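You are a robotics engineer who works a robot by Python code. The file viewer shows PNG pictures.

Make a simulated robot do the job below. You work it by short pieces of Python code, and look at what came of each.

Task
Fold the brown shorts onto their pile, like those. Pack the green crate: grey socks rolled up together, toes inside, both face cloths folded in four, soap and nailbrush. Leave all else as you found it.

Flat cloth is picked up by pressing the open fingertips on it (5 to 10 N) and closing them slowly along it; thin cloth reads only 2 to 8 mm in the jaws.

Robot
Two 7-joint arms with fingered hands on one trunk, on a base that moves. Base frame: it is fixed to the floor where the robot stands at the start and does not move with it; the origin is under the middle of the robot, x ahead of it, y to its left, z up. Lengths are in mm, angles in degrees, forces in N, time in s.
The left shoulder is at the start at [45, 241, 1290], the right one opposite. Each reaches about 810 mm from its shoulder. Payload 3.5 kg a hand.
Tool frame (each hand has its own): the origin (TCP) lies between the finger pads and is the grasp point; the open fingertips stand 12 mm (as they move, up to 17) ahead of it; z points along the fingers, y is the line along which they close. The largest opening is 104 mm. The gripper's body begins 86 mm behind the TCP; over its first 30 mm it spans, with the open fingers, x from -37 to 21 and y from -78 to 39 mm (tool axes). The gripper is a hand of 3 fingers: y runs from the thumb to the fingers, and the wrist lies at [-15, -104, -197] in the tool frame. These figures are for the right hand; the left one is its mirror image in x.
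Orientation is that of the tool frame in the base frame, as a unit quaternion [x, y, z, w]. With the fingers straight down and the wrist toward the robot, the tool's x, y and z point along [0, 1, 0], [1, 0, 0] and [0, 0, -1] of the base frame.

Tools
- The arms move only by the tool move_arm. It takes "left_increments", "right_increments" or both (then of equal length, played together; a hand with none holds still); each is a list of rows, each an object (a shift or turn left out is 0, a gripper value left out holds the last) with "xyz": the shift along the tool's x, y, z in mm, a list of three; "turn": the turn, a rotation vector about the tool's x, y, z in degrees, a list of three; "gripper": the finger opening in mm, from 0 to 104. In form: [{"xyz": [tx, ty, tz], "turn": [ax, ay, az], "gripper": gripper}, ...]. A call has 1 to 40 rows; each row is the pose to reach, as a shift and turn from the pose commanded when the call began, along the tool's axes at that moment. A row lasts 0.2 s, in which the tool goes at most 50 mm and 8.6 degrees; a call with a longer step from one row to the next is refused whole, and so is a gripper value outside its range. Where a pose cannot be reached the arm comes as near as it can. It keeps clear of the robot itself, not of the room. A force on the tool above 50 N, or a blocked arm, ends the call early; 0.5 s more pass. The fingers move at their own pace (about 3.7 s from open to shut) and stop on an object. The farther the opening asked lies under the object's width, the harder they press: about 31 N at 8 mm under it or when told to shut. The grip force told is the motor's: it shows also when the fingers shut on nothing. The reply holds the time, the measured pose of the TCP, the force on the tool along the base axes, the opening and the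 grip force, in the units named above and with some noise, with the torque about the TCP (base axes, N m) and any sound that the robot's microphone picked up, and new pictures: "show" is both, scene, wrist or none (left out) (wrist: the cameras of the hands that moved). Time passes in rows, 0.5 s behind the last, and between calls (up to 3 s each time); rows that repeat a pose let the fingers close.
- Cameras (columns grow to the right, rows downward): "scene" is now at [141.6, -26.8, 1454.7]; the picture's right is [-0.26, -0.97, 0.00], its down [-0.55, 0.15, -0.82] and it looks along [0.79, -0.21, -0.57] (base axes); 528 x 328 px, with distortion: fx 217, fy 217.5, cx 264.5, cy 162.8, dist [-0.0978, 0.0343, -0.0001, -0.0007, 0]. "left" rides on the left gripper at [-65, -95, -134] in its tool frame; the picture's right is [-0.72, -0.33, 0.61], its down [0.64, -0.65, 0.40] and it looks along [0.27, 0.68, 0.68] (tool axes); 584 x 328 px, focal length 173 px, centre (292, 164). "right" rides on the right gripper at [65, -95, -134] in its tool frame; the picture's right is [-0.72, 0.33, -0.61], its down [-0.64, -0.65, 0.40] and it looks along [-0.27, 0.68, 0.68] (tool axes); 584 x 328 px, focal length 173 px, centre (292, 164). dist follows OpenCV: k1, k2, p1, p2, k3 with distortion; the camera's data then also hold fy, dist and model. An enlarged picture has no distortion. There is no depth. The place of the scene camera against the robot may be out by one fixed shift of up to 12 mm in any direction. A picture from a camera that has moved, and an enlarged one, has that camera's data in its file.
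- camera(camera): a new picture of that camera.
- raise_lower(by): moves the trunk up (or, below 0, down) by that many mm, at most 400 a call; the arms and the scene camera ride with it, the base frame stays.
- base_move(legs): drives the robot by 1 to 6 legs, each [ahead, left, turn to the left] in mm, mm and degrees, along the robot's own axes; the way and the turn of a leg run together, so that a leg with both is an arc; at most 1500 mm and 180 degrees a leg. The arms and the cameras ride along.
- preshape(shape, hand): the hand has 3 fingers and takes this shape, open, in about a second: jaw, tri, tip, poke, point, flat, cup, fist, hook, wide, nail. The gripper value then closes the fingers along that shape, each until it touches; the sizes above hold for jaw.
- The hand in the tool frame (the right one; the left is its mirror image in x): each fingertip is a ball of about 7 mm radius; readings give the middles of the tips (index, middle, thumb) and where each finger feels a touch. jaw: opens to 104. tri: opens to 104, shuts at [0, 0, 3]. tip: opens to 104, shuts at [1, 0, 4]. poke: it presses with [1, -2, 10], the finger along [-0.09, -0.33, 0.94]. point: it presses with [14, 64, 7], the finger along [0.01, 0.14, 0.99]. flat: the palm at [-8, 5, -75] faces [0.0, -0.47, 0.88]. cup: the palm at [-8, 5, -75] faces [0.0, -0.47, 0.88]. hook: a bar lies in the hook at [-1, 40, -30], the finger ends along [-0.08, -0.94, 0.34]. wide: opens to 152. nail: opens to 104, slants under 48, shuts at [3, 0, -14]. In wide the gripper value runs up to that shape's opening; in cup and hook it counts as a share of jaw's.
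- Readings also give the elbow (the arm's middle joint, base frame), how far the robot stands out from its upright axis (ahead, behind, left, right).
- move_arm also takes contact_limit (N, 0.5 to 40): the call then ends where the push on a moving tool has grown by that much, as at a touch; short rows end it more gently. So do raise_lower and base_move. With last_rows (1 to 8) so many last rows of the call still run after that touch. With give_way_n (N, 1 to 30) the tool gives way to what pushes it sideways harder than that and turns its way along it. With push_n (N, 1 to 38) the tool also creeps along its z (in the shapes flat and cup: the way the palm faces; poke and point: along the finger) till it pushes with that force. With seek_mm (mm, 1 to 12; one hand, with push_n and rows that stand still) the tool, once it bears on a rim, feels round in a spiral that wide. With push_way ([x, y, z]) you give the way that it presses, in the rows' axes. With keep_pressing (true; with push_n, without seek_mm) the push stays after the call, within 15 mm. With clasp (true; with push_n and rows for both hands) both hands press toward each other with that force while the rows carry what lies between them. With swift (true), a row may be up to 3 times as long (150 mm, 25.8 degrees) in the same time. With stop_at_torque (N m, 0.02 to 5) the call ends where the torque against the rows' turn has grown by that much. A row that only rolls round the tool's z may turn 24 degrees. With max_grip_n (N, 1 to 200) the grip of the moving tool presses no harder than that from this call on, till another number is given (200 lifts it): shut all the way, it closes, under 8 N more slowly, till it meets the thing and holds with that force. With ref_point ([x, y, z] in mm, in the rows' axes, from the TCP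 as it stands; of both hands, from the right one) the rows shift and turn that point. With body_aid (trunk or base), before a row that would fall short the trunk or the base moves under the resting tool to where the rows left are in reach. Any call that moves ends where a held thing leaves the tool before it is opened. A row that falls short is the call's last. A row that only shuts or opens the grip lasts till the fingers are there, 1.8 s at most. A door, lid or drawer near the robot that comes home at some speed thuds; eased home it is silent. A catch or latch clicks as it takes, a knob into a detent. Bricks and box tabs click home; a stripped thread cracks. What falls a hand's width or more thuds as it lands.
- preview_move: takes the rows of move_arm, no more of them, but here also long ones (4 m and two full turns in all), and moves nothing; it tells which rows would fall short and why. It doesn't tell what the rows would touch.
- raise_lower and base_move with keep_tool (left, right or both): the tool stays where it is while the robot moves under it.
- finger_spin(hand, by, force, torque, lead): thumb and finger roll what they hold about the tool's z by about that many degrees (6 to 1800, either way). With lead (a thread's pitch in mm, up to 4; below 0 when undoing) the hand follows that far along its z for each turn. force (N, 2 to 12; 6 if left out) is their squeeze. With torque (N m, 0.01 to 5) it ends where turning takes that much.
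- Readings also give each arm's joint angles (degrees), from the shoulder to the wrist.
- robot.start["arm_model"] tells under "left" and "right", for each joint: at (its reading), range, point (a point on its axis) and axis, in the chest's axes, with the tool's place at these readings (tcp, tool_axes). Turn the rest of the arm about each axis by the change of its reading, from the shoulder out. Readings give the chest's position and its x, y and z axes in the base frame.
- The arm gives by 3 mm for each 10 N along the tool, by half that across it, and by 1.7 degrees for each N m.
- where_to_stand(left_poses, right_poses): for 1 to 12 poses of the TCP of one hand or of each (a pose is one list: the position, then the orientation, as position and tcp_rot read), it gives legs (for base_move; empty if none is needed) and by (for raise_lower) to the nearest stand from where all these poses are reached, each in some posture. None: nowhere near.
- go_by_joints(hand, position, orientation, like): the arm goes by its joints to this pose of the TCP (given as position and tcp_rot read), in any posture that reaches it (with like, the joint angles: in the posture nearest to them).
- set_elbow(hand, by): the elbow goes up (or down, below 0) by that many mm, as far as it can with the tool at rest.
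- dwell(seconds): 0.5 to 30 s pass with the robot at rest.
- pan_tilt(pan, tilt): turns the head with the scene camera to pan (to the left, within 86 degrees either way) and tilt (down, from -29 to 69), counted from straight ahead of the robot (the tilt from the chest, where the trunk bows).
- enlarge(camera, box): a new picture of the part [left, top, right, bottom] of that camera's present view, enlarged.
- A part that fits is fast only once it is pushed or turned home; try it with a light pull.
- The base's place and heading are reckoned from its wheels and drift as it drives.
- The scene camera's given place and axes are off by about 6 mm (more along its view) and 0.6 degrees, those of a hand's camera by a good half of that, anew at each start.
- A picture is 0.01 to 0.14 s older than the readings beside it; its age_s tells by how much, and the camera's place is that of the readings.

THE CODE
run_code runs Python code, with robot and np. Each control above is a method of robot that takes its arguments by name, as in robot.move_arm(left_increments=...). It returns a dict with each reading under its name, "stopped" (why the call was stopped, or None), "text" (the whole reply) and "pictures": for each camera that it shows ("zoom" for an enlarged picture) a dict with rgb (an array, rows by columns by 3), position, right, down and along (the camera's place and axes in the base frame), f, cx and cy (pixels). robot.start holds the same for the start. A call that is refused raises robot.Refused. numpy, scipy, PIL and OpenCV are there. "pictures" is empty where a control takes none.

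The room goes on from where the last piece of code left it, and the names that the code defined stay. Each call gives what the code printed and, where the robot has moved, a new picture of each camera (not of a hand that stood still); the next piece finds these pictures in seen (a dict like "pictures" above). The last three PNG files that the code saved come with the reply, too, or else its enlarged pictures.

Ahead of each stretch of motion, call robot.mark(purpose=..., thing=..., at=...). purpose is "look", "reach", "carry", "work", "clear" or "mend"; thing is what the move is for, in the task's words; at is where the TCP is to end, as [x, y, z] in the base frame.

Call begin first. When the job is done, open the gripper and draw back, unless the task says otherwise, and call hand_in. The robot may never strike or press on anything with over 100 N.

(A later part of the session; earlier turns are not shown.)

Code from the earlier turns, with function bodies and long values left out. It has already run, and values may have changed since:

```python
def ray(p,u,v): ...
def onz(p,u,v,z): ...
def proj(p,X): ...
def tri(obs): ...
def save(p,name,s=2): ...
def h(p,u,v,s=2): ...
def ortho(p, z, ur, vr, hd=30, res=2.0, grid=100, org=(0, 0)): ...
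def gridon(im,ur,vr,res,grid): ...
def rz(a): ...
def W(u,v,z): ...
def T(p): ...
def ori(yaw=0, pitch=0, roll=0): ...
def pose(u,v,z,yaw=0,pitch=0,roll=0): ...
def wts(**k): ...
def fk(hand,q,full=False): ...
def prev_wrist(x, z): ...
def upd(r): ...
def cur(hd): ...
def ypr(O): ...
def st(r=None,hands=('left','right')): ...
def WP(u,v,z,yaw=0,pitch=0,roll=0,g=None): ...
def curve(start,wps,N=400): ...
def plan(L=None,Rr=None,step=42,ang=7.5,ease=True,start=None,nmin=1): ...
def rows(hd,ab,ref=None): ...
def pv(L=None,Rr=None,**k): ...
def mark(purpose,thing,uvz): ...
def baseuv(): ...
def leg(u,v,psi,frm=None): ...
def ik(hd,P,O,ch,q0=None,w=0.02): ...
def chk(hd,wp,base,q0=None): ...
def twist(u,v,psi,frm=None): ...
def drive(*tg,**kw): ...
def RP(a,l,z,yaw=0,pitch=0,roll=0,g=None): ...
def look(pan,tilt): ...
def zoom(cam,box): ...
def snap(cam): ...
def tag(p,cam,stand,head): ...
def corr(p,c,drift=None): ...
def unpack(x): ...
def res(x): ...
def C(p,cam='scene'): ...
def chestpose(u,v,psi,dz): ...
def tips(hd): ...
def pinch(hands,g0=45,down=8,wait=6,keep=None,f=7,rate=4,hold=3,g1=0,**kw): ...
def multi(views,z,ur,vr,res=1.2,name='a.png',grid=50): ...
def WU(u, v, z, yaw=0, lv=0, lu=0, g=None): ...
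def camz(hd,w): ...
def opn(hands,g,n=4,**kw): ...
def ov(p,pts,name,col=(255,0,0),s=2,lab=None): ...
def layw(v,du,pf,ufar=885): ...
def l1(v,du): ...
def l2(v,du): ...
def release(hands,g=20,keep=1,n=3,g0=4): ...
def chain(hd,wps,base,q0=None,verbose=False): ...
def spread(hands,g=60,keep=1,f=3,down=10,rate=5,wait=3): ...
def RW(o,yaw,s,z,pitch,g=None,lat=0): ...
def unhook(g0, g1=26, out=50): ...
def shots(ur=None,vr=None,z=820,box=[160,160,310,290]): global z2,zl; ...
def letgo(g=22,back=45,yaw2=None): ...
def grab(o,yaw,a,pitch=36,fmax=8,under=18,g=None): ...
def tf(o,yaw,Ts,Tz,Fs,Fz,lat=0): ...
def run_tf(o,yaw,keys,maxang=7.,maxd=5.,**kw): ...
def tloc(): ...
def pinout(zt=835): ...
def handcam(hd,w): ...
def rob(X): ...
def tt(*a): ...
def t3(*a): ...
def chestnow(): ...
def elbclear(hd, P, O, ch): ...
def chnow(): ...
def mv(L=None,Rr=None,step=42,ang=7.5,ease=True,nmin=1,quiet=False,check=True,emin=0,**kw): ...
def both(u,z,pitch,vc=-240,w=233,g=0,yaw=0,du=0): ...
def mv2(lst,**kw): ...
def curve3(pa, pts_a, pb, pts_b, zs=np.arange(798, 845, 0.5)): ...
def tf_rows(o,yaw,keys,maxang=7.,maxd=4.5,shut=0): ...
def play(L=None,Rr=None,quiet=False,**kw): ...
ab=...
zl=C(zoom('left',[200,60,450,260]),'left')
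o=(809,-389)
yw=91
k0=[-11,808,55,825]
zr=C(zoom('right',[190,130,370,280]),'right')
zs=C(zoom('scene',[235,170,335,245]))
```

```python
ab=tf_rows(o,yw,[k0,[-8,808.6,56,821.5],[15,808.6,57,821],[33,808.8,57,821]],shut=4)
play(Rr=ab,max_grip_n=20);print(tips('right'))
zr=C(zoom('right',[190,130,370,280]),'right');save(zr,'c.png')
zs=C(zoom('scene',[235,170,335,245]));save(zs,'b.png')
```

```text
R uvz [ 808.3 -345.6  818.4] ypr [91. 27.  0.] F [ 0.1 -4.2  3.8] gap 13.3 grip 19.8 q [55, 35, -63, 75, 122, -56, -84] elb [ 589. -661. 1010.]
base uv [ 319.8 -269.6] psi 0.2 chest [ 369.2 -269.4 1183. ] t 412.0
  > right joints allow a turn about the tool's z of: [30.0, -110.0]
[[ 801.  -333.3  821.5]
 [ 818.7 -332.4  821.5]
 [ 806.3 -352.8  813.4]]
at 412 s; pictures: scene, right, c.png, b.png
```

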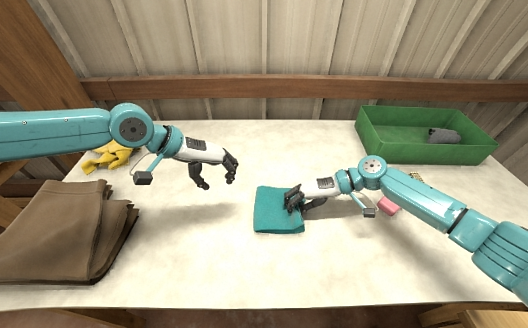

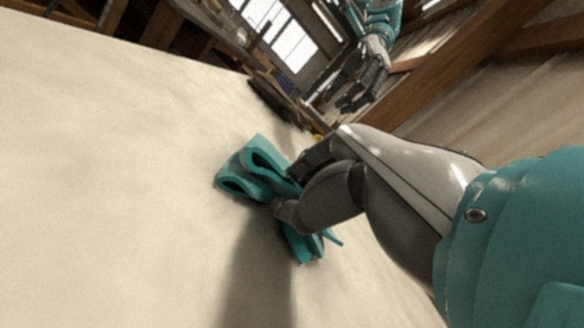

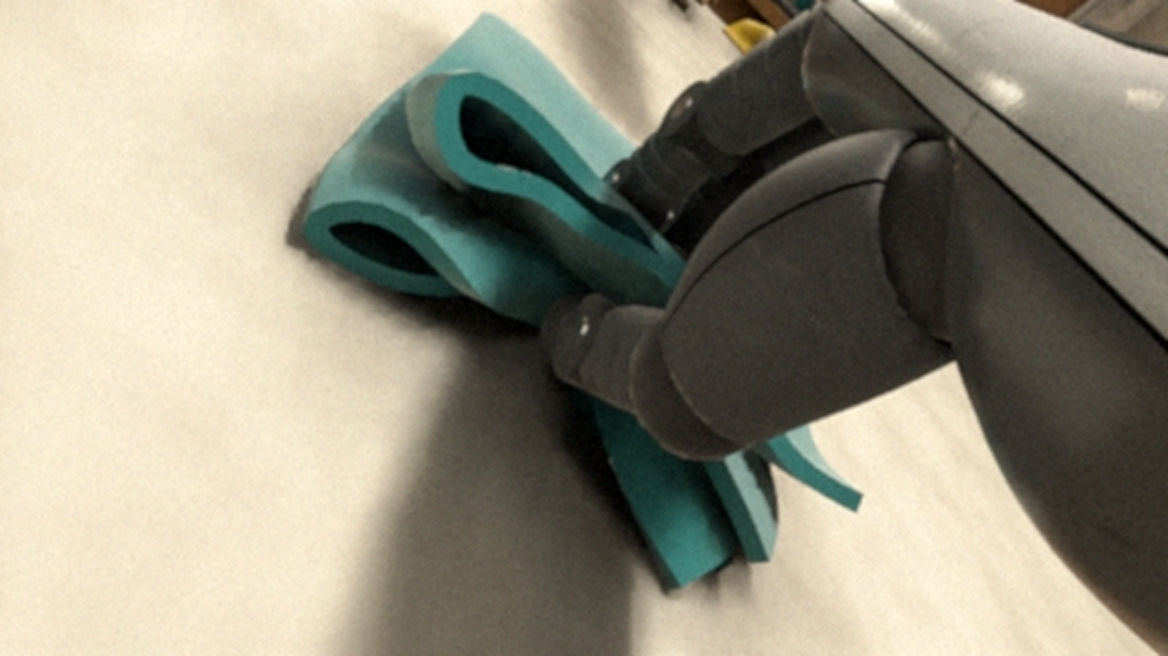

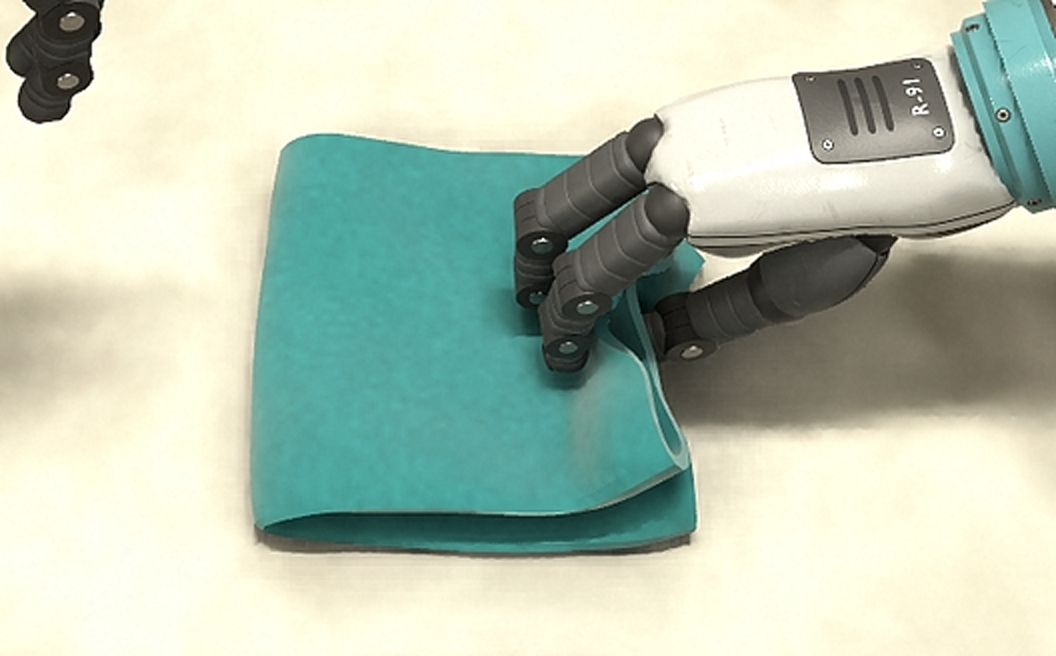

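```python
mark('carry','teal face cloth',(1120,-760,830))
mv(Rr=[WP(808.3,-343,862,91,27,0,0)],step=20)
zr=C(zoom('right',[170,130,370,300]),'right');save(zr,'c.png')
zs=C(zoom('scene',[235,160,335,245]));save(zs,'b.png')
```

```text
R uvz [ 807.8 -342.9  861.4] ypr [91. 27.  0.] F [ 0.2 -3.3  0.5] gap 10.7 grip 20.1 q [59, 38, -64, 82, 122, -55, -77] elb [ 593. -676. 1028.]
base uv [ 319.8 -269.6] psi 0.2 chest [ 369.4 -269.3 1182.6] t 413.3
  > right joints allow a turn about the tool's z of: [30.0, -120.0]
at 413 s; pictures: scene, right, c.png, b.png
```

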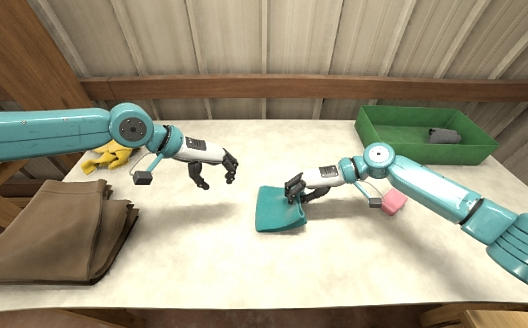

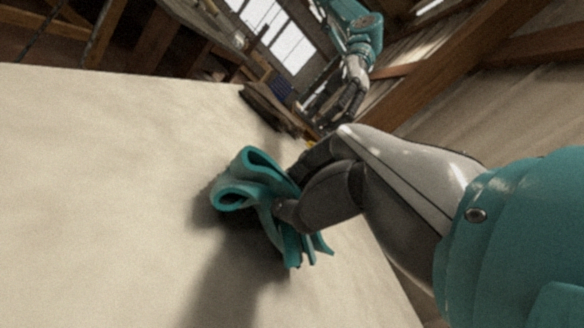

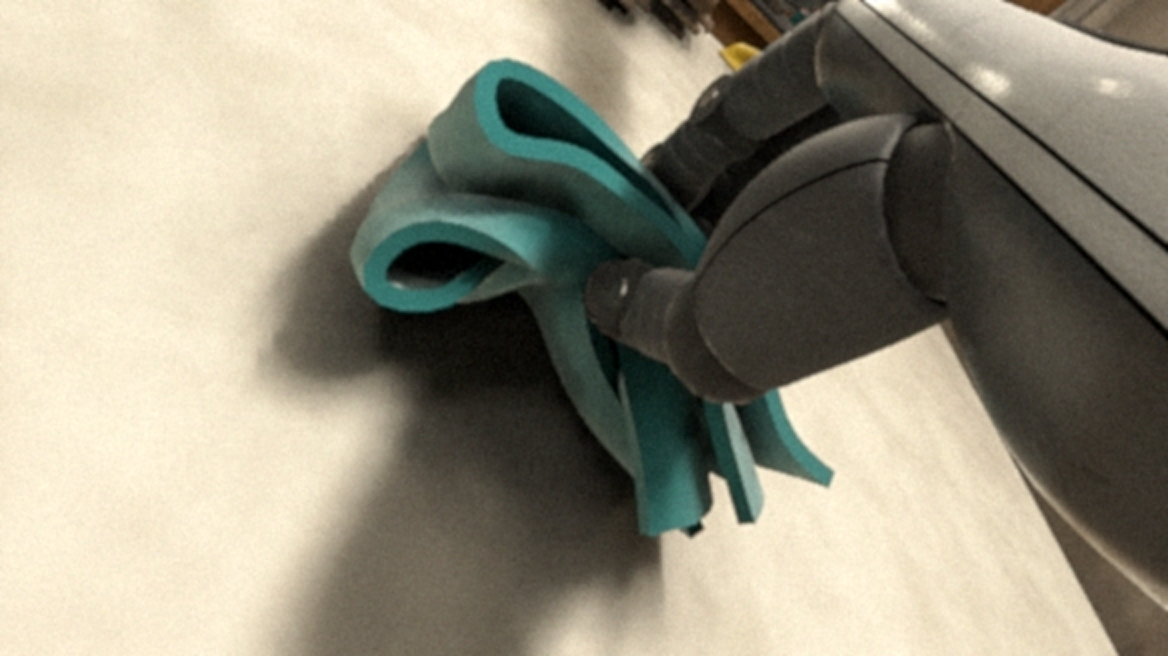

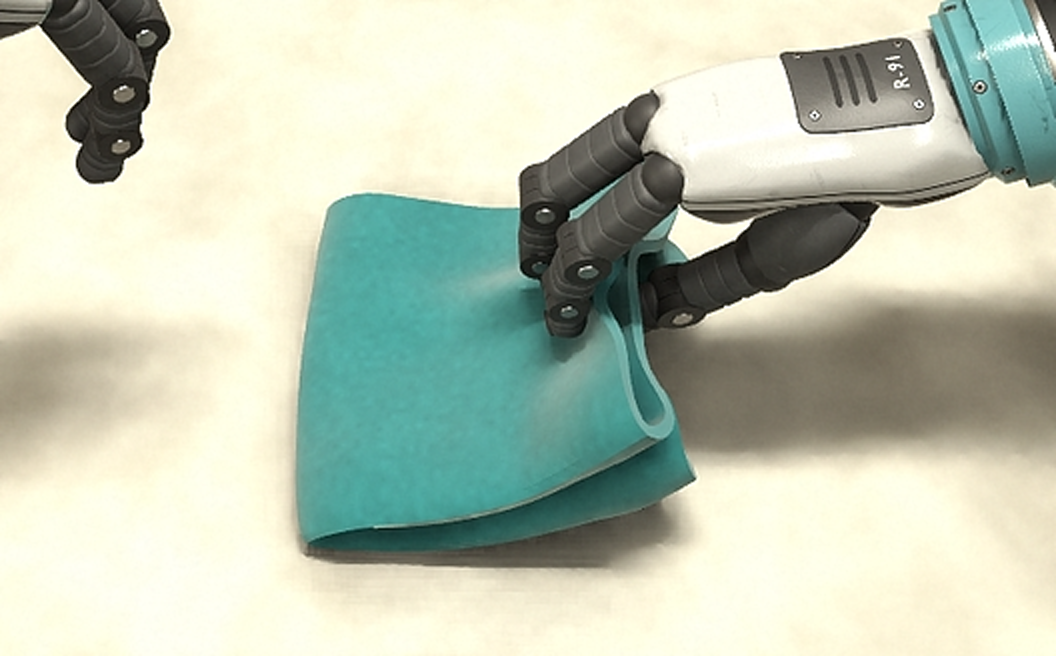

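```python
def bright(p,name,gam=.55,s=2):
    im=(255*(p['rgb']/255.)**gam).astype(np.uint8);save(im,name,s)
zr0=C(zoom('right',[215,175,335,280]),'right');bright(zr0,'a.png')
mv(Rr=[WP(808,-335,910,88,22,0,0),WP(812,-350,965,70,15,0,0)],step=26)
zr=C(zoom('right',[170,130,370,300]),'right');bright(zr,'c.png',.7)
zs=C(zoom('scene',[250,120,370,225]));bright(zs,'b.png',.8)
```

```text
R uvz [ 812.1 -350.   965.1] ypr [70. 15.  0.] F [-0.2 -1.7  0.2] gap 8.8 grip 20.1 q [80, 49, -76, 108, 93, -43, -19] elb [ 600. -718. 1116.]
base uv [ 319.8 -269.6] psi 0.2 chest [ 369.4 -269.3 1182.7] t 415.0
  > right joints allow a turn about the tool's z of: [170.0, -160.0]
at 416 s; pictures: scene, right, a.png, c.png, b.png
```

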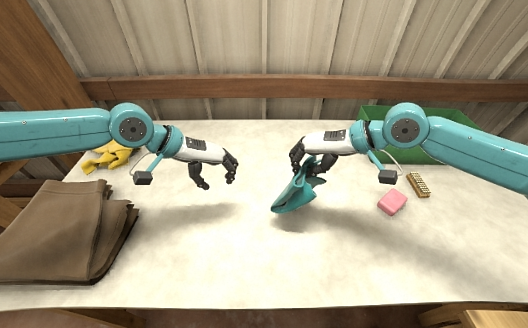

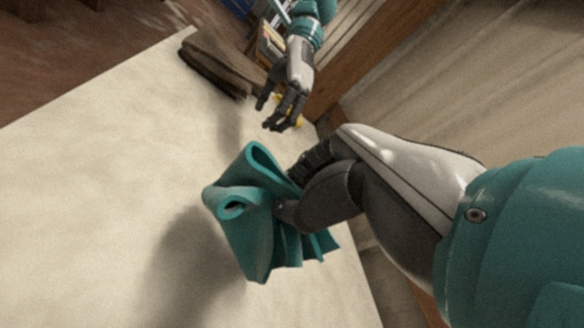

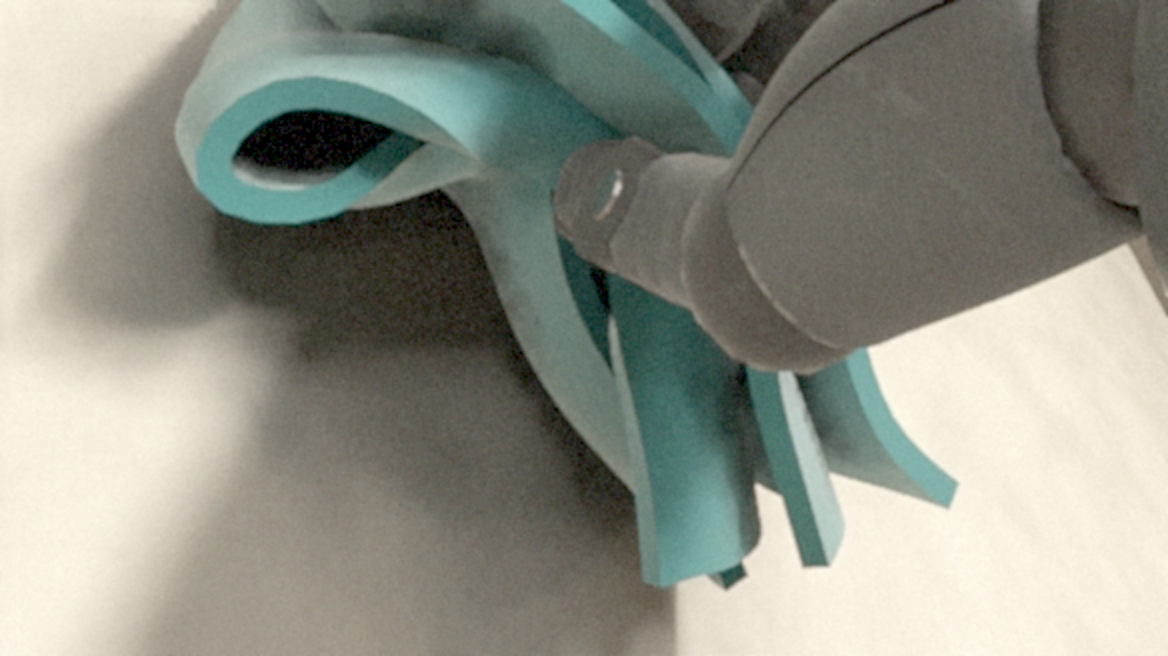

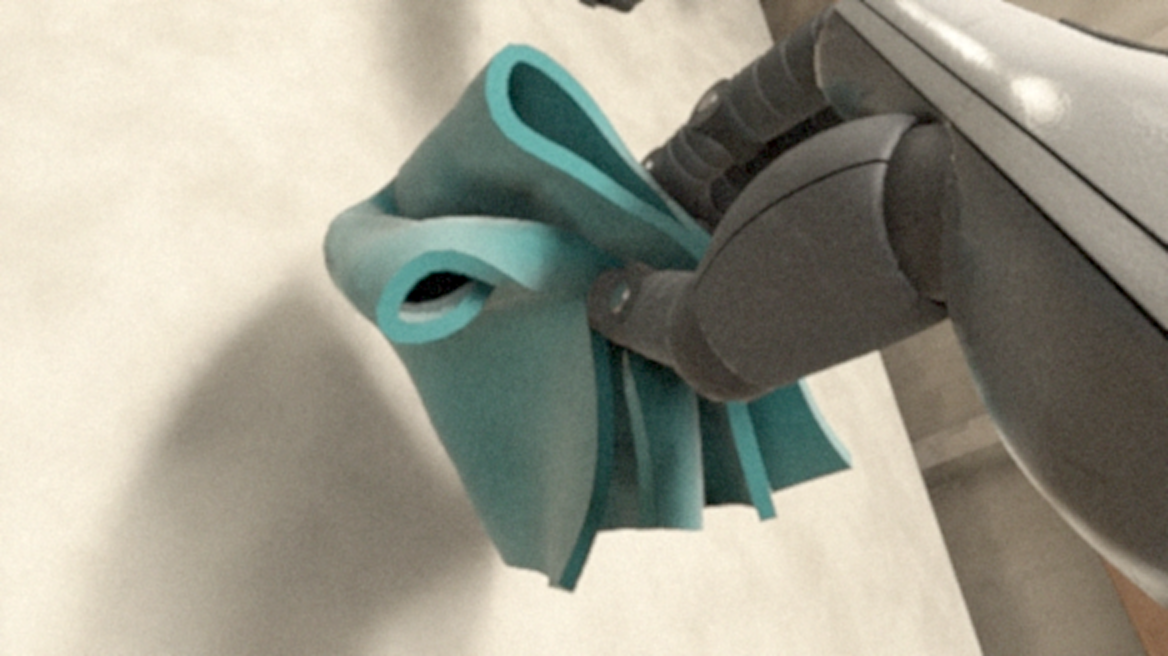

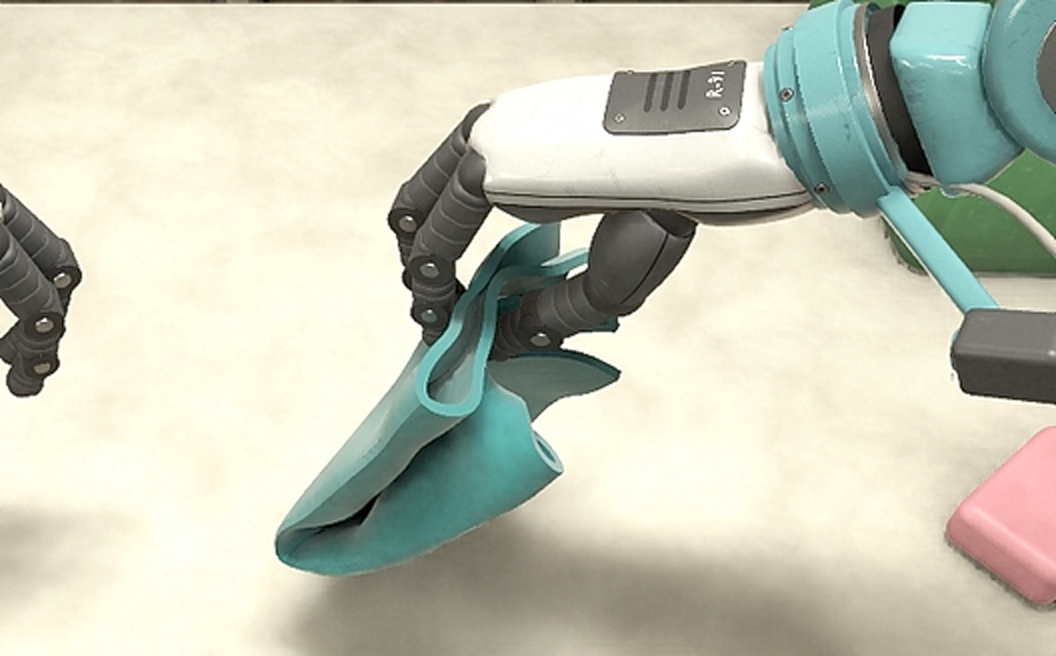

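```python
mv(Rr=[WP(850,-450,1000,30,22,0,0),WP(900,-600,1015,-20,25,0,0)],L=[WP(800,-90,970,-40,5,0,34),WP(790,-40,990,-10,5,0,34)],step=40,ang=8)
r=drive((315,-458,16))
p=C(look(-36,38));save(p,'a.png')
zr=C(zoom('right',[170,130,370,300]),'right');bright(zr,'c.png',.7)
```

```text
L uvz [790.1 -40.8 990.6] ypr [-10.   5.  -0.] F [-0.9 -0.4 -0.8] gap 32.5 grip 0.1 q [118, 65, -113, 133, 54, -61, 69] elb [ 534.  235. 1220.]
R uvz [ 899.9 -599.9 1015.8] ypr [-20.  25.  -0.] F [-2.4  2.3 -0.4] gap 7.5 grip 19.9 q [74, 62, -66, 120, 21, -80, 76] elb [ 546. -763. 1120.]
base uv [ 319.8 -269.6] psi 0.2 chest [ 369.4 -269.4 1182.4] t 419.3
  > left joints allow a turn about the tool's z of: [220.0, -110.0]
  > right joints allow a turn about the tool's z of: [100.0, -230.0]
L uvz [ 705.4 -111.3  990. ] ypr [ 6.  5. -0.] F [-0.5  0.2  0.2] gap 32.5 grip 0.0 q [118, 65, -113, 133, 54, -61, 69] elb [ 386.   86. 1219.]
R uvz [ 961.  -621.1 1015.4] ypr [-5. 25. -0.] F [-2.6  1.6 -0.5] gap 7.0 grip 20.2 q [74, 62, -66, 120, 21, -80, 76] elb [ 663. -872. 1120.]
base uv [ 306.8 -459.9] psi 15.4 chest [ 361.6 -443.9 1182.4] t 421.2
at 423 s; pictures: scene, right, left, a.png, c.png
```

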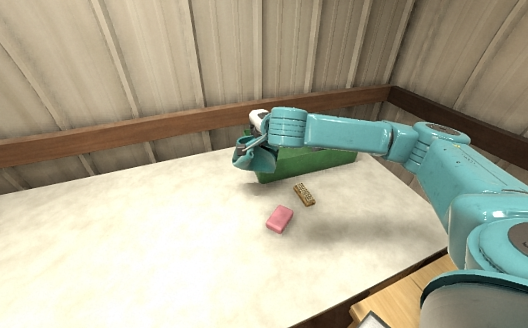

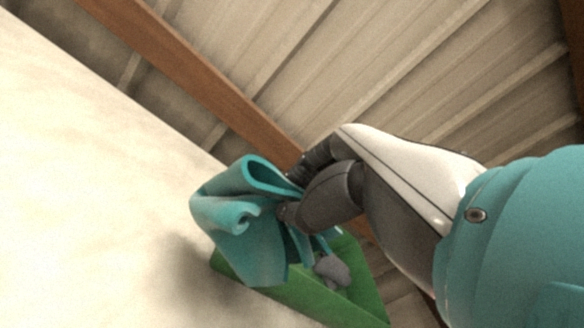

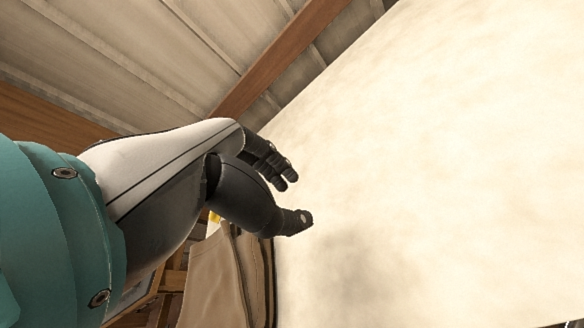

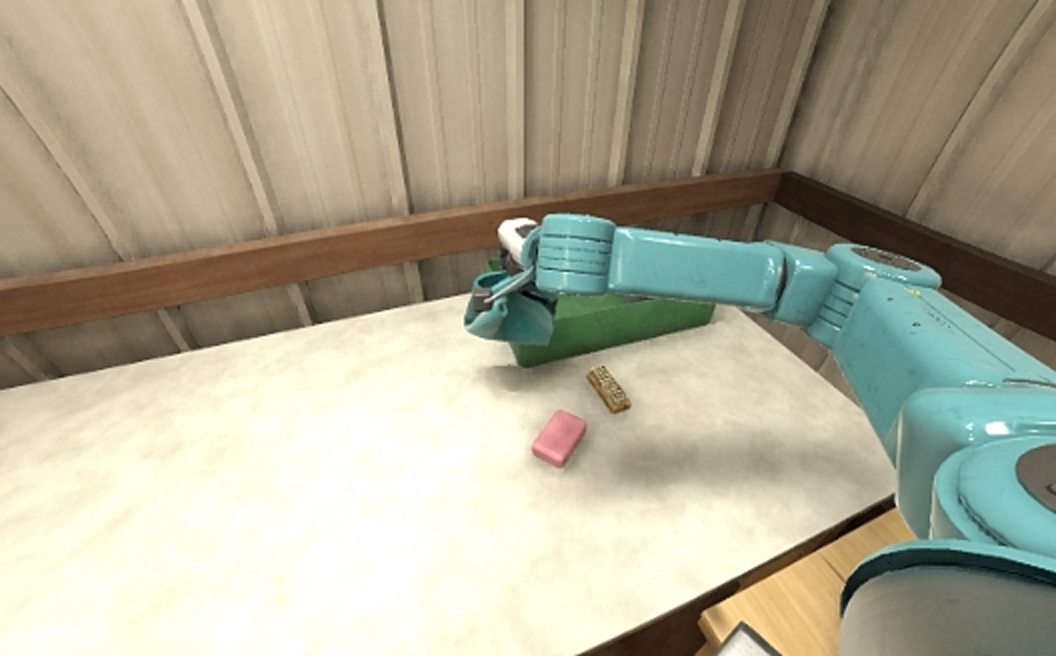

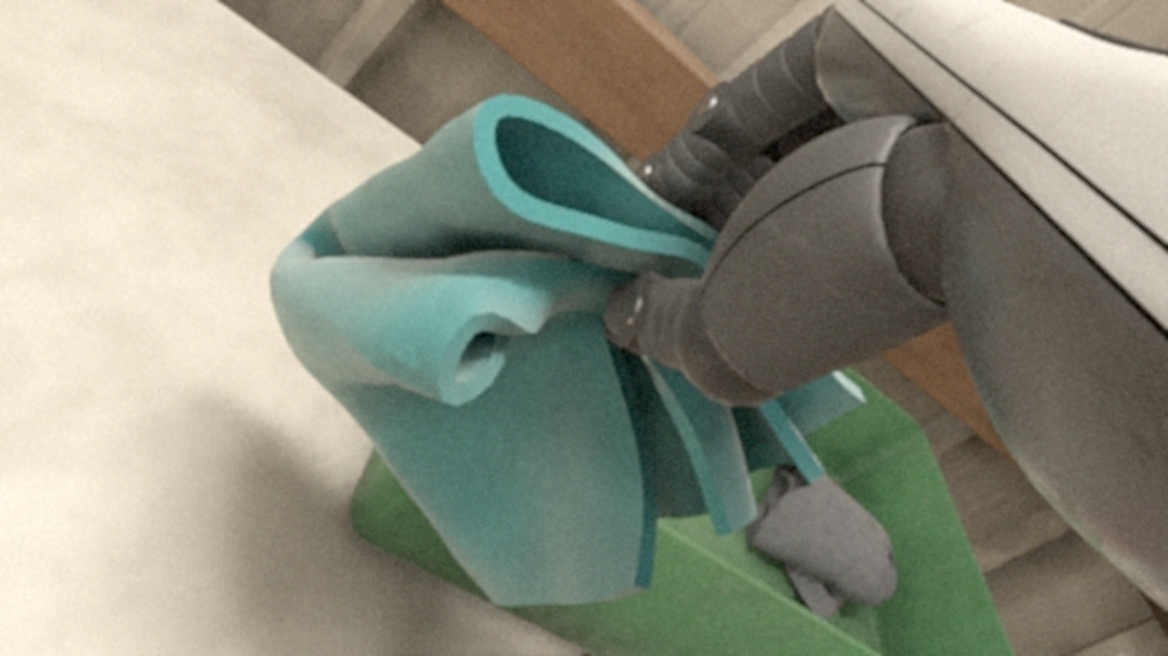

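```python
print('bottom NL',T(onz(*h(p,521,367),800)),'NR',T(onz(*h(p,712,321),800)),'soap',T(onz(*h(p,560,435),826)),'brush',T(onz(*h(p,608,385),826)),'rim FL',T(onz(*h(p,489,260),898)))
pr_=C(snap('right'),'right')
print('R cam: bottom NL',T(onz(*h(zr,352,522),800)),'rim FR',T(onz(*h(zr,922,432),898)),'rim NR',T(onz(pr_,390,322,898)))
multi([p,pr_],898,(940,1290),(-1100,-600),res=.9,grid=50)
```

```text
bottom NL [1003.3 -650.3  800. ] NR [  993.  -1070.6   800. ] soap [ 822.3 -646.3  826. ] brush [ 887.2 -761.2  826. ] rim FL [1226.2 -661.3  898. ]
R cam: bottom NL [1003.9 -650.5  800. ] rim FR [ 1208.7 -1062.3   898. ] rim NR [  996.9 -1059.6   898. ]
at 423 s; pictures: a.png
```

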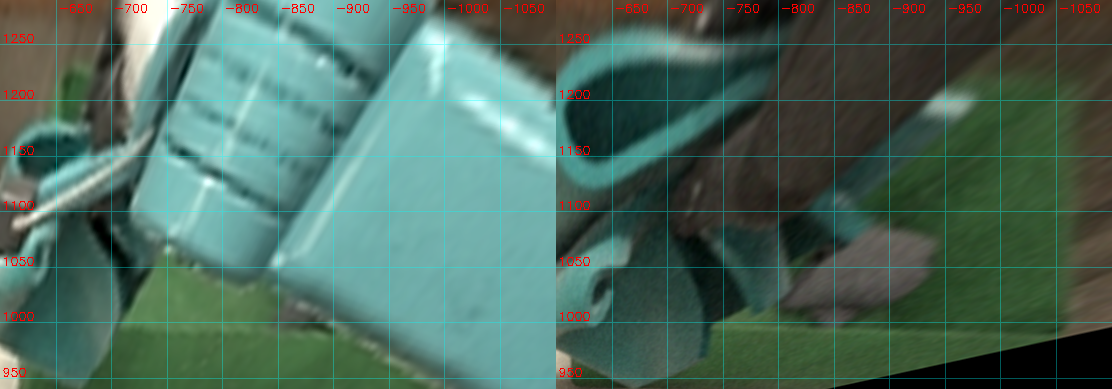

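```python
mark('carry','teal face cloth',(1102,-752,832))
mv(Rr=[WP(1060,-720,1015,-3,25,0,0),WP(1108,-752,960,-2,23,0,0),WP(1098,-752,880,-2,18,0,0)],step=36)
zr=C(zoom('right',[130,80,380,320]),'right');bright(zr,'c.png',.7)
zs=C(zoom('scene',[230,105,330,190]));bright(zs,'b.png',.8)
```

```text
R uvz [1098.  -751.8  879.3] ypr [-2. 18.  0.] F [-1.8  0.7 -0.1] gap 6.5 grip 20.1 q [68, 54, -67, 65, 37, -34, 49] elb [ 676. -845. 1089.]
base uv [ 306.8 -460.5] psi 15.4 chest [ 361.4 -444.1 1182.4] t 425.5
  > right joints allow a turn about the tool's z of: [80.0, -10.0]
at 426 s; pictures: scene, right, c.png, b.png
```

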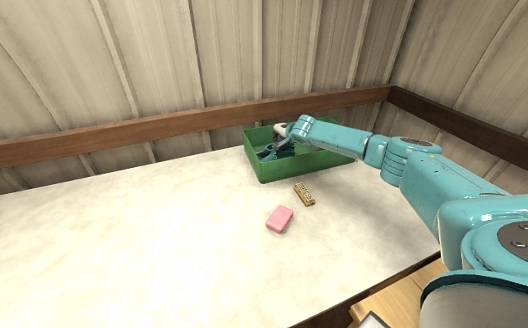

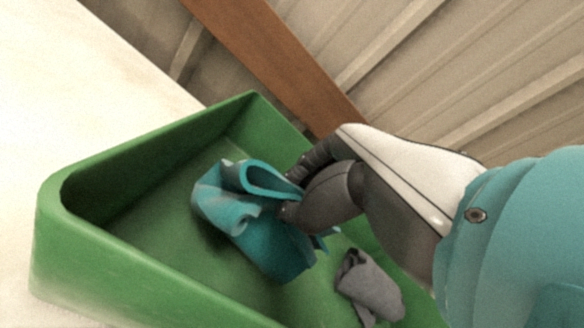

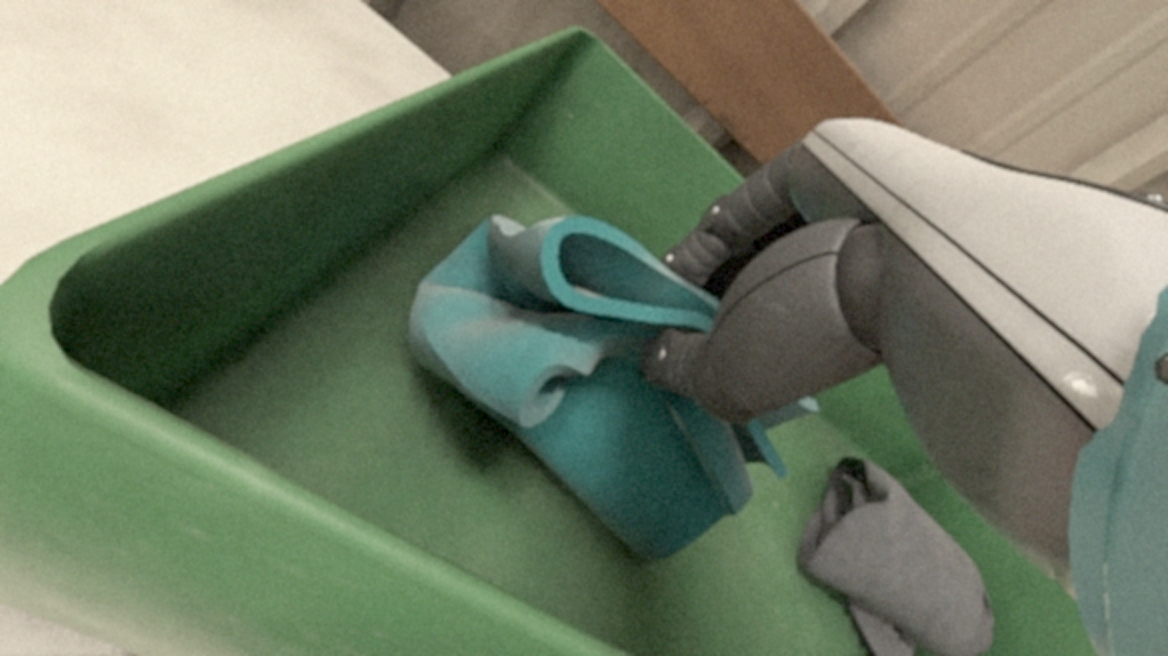

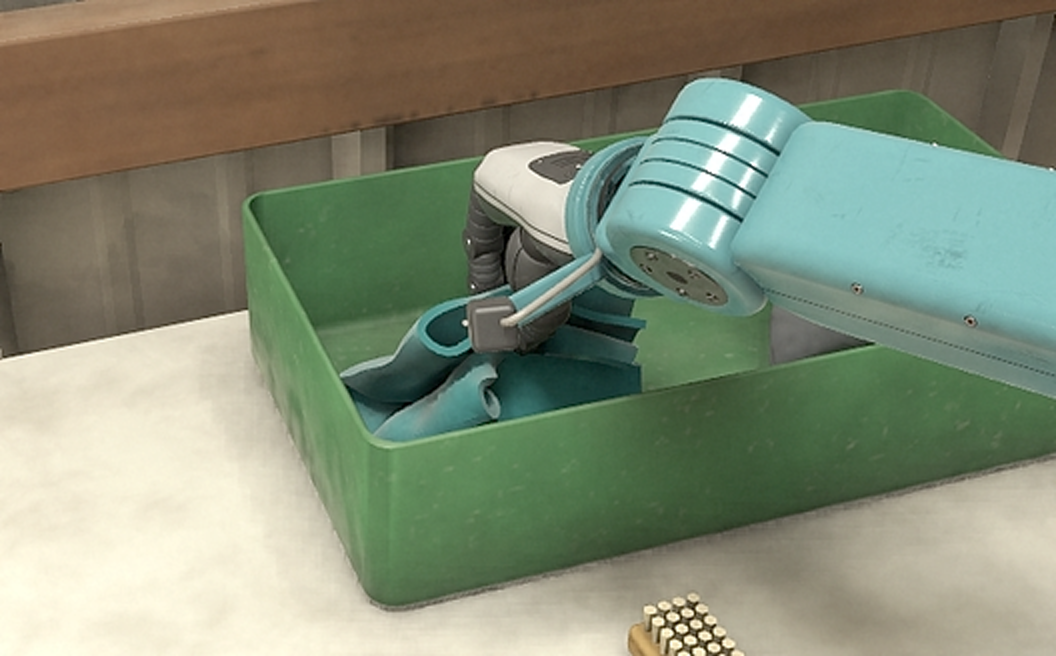

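```python
print('closed corner',t3(h(zr,495,215),h(zs,340,375)))
print('low loop',t3(h(zr,525,423),h(zs,497,418)),'up loop',t3(h(zr,545,265),h(zs,418,330)))
print('L4 corner',t3(h(zr,735,510),h(zs,640,392)),'L2',t3(h(zr,783,472),h(zs,637,360)),'L1',t3(h(zr,817,405),h(zs,644,325)))
for nm,px in [('knee L',(415,330)),('knee R',(655,558)),('floor FL',(503,152)),('floor left',(170,410))]: print(nm,T(onz(*h(zr,*px),806)))
print('rim',T(onz(*h(zr,60,330),898)),T(onz(*h(zr,600,650),898)),T(onz(*h(zr,580,32),898)))
```

```text
closed corner (array([1145.4, -681.6,  830.8]), [1.6, 1.6])
low loop (array([1053.5, -729.3,  853.3]), [2.8, 2.8]) up loop (array([1063.6, -697. ,  902.8]), [3.7, 3.7])
L4 corner (array([1072.8, -823.5,  839.3]), [6.3, 6.3]) L2 (array([1069.1, -815. ,  869. ]), [10.0, 10.0]) L1 (array([1083.1, -817.9,  885.7]), [15.3, 15.3])
knee L [1094.9 -687.   806. ]
knee R [1064.4 -818.8  806. ]
floor FL [1228.1 -660.5  806. ]
floor left [1037.4 -652.4  806. ]
rim [1004.1 -653.6  898. ] [ 997.9 -738.4  898. ] [1218.4 -654.6  898. ]
at 426 s; pictures: none, as the robot has not moved
```

```python
mark('carry','teal face cloth',(1088,-746,834))
mv(Rr=[WP(1108,-750,915,-2,24,0,0),WP(1160,-746,915,-2,27,0,0),WP(1148,-746,882,-2,24,0,0),WP(1116,-746,853,-2,15,0,0),WP(1088,-746,836,-2,8,0,0)],step=24,ang=5)
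zr=C(zoom('right',[130,80,380,320]),'right');bright(zr,'c.png',.7)
zs=C(zoom('scene',[230,105,330,190]));bright(zs,'b.png',.8)
```

```text
R uvz [1087.6 -745.2  837.2] ypr [-2.  8. -0.] F [-0.2  0.2  3. ] gap 5.7 grip 20.1 q [70, 49, -71, 54, 52, -37, 36] elb [ 691. -818. 1085.]
base uv [ 306.8 -460.5] psi 15.4 chest [ 361.1 -443.9 1182.7] t 428.5
  > right joints allow a turn about the tool's z of: [60.0, -10.0]
at 429 s; pictures: scene, right, c.png, b.png
```

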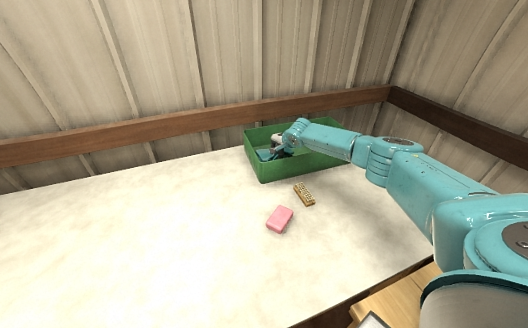

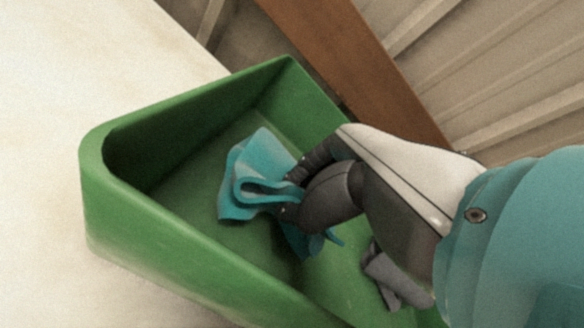

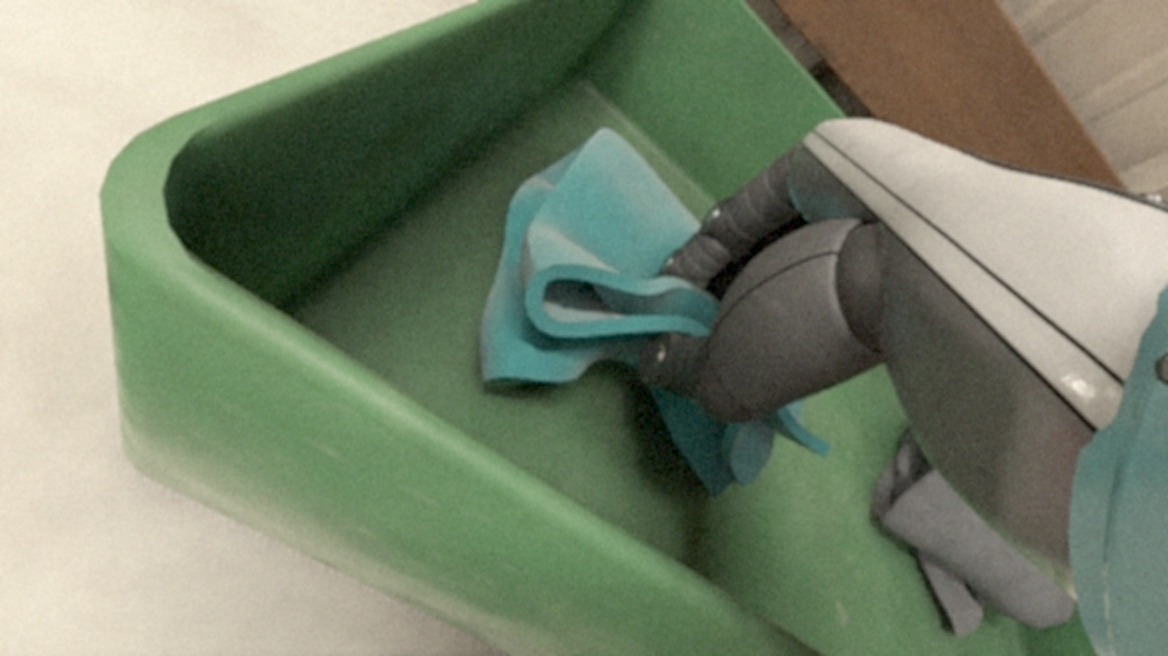

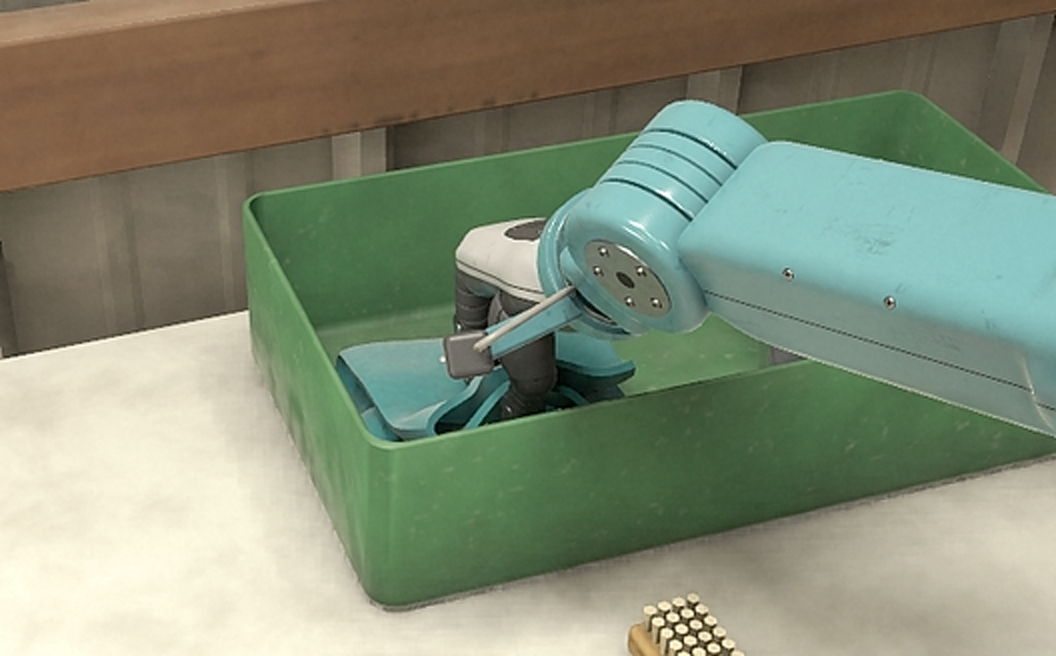

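```python
mark('clear','teal face cloth',(1070,-760,975))
ab=[WP(1088-k*3,-745.5,837+k*7,-2,8-k*2,0,7+k*63) for k in np.linspace(0,1,11)[1:]]
ab+=[ab[-1]]
play(Rr=ab)
zr=C(zoom('right',[130,80,380,320]),'right');bright(zr,'a.png',.7)
mv(Rr=[WP(1080,-746,880,-2,7,0,70),WP(1074,-760,965,-2,8,0,70)],step=30)
zr=C(zoom('right',[130,100,380,320]),'right');bright(zr,'c.png',.7)
zs=C(zoom('scene',[230,105,330,190]));bright(zs,'b.png',.8)
```

```text
R uvz [1085.1 -745.8  842.9] ypr [-2.  6.  0.] F [-0.7 -0.   0.3] gap 68.1 grip 0.1 q [73, 49, -73, 54, 55, -39, 34] elb [ 695. -818. 1093.]
base uv [ 306.8 -460.5] psi 15.4 chest [ 361.4 -444.  1182.6] t 431.0
  > right joints allow a turn about the tool's z of: [60.0, -10.0]
R uvz [1074.4 -760.6  965.6] ypr [-2.  8. -0.] F [-0.3 -0.2  0.5] gap 68.4 grip 0.1 q [81, 59, -68, 69, 57, -54, 33] elb [ 678. -859. 1137.]
base uv [ 306.9 -460.4] psi 15.4 chest [ 361.4 -444.1 1182.6] t 432.5
  > right joints allow a turn about the tool's z of: [80.0, -50.0]
at 433 s; pictures: scene, right, a.png, c.png, b.png
```

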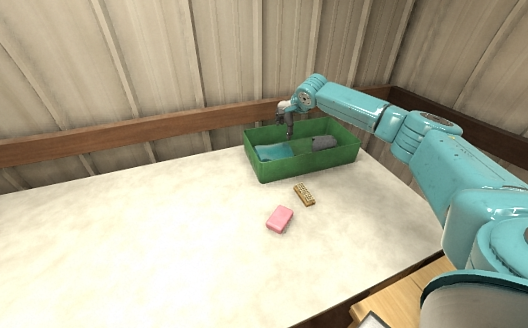

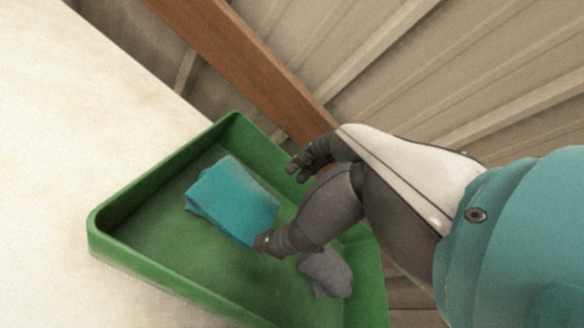

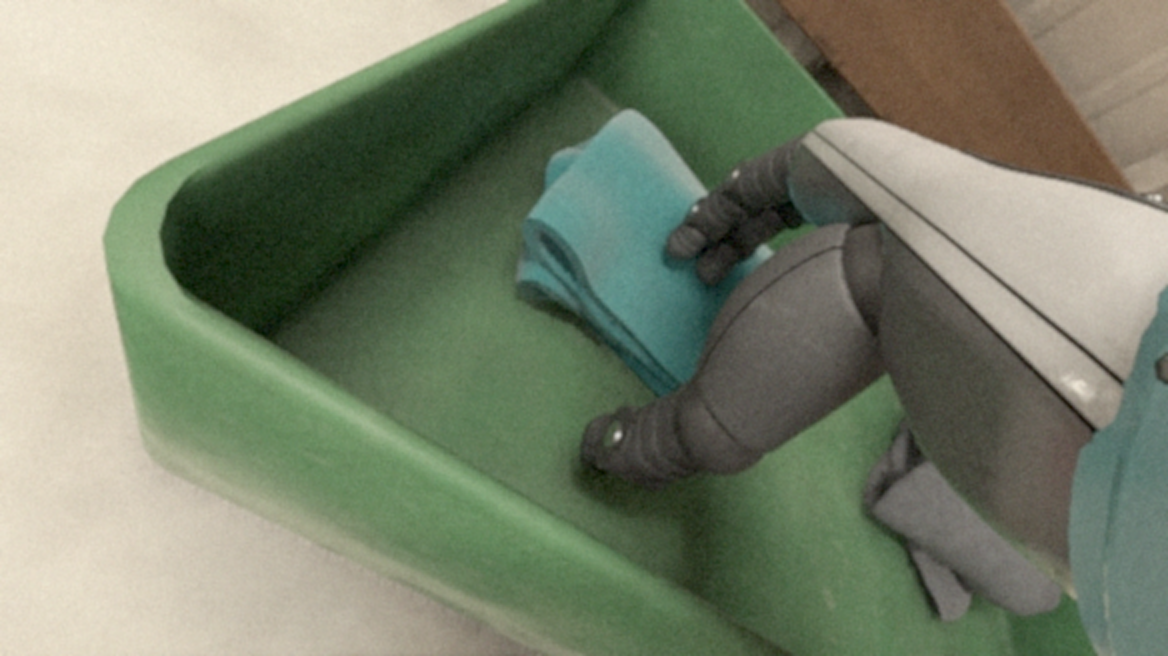

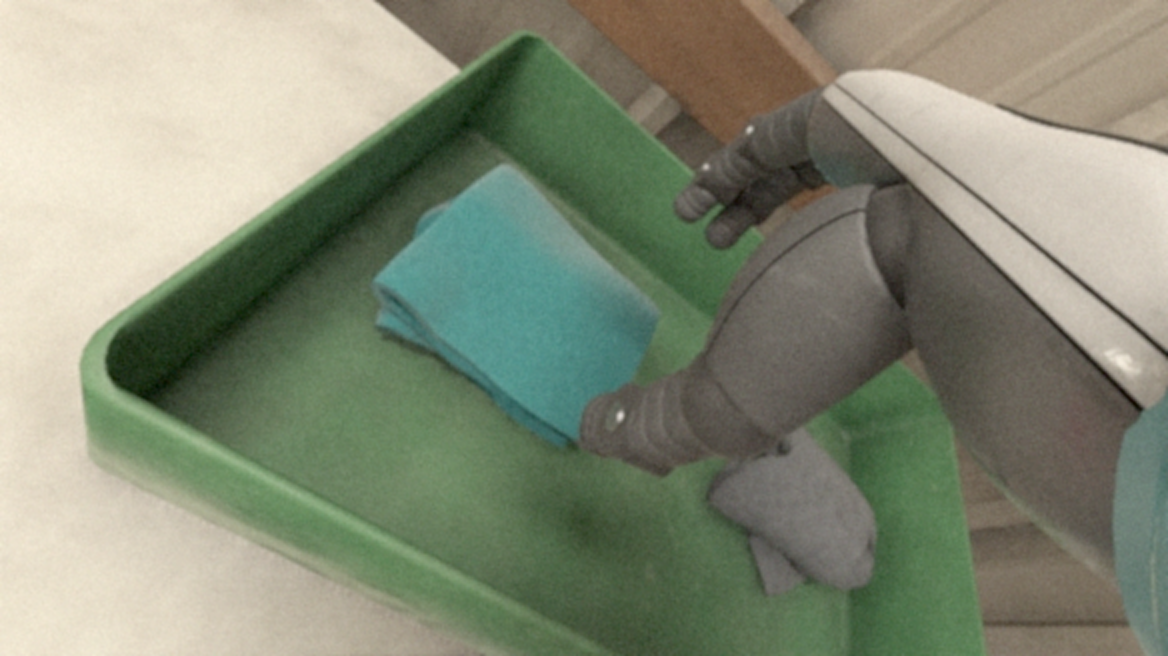

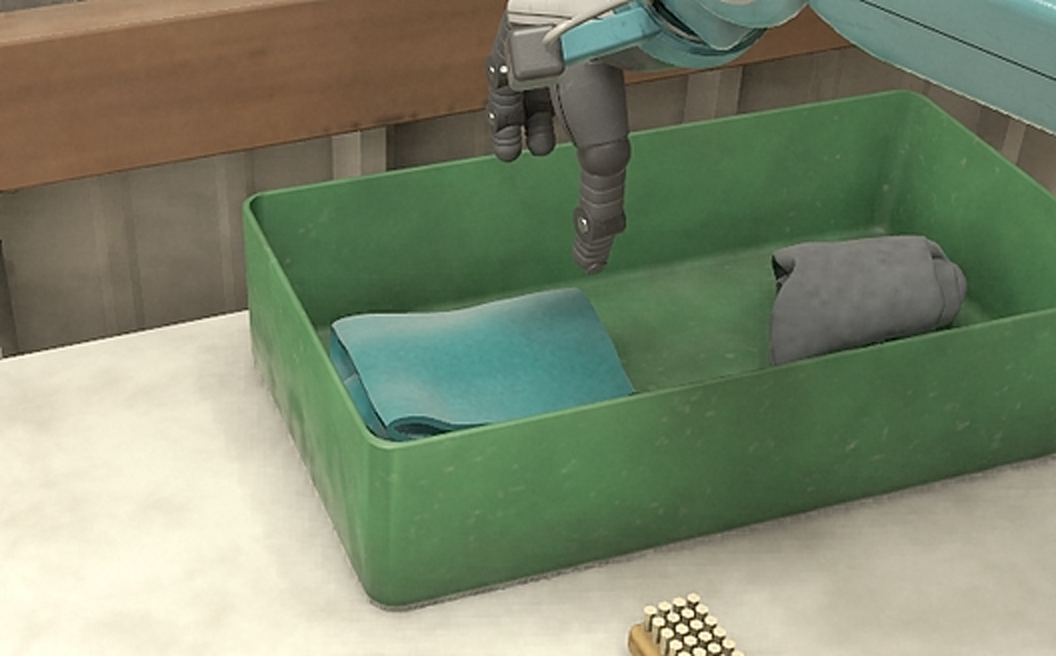

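```python
print('far L',t3(h(zr,503,166),h(zs,335,322)),'far R',t3(h(zr,657,312),h(zs,580,290)))
print('near L top',t3(h(zr,377,283),h(zs,387,428)),'bump',t3(h(zr,420,222),h(zs,343,380)))
print('near L bot',T(onz(*h(zr,378,325),810)),'near R bot',T(onz(*h(zr,565,445),806)))
zr2=C(zoom('right',[175,145,295,255]),'right');bright(zr2,'c.png',.7)
zs2=C(zoom('scene',[250,138,300,168]));bright(zs2,'b.png',.7)
multi([zs2,zr2],825,(1020,1240),(-860,-640),res=.4,grid=20)
```

```text
far L (array([1189.7, -693.1,  833.5]), [1.8, 1.8]) far R (array([1173.3, -831.5,  831.4]), [3.6, 3.6])
near L top (array([1086. , -685.4,  836.4]), [1.7, 1.7]) bump (array([1123.9, -678.4,  840.4]), [1.6, 1.6])
near L bot [1083.  -696.5  810. ] near R bot [1081.6 -813.8  806. ]
at 433 s; pictures: c.png, b.png, a.png
```

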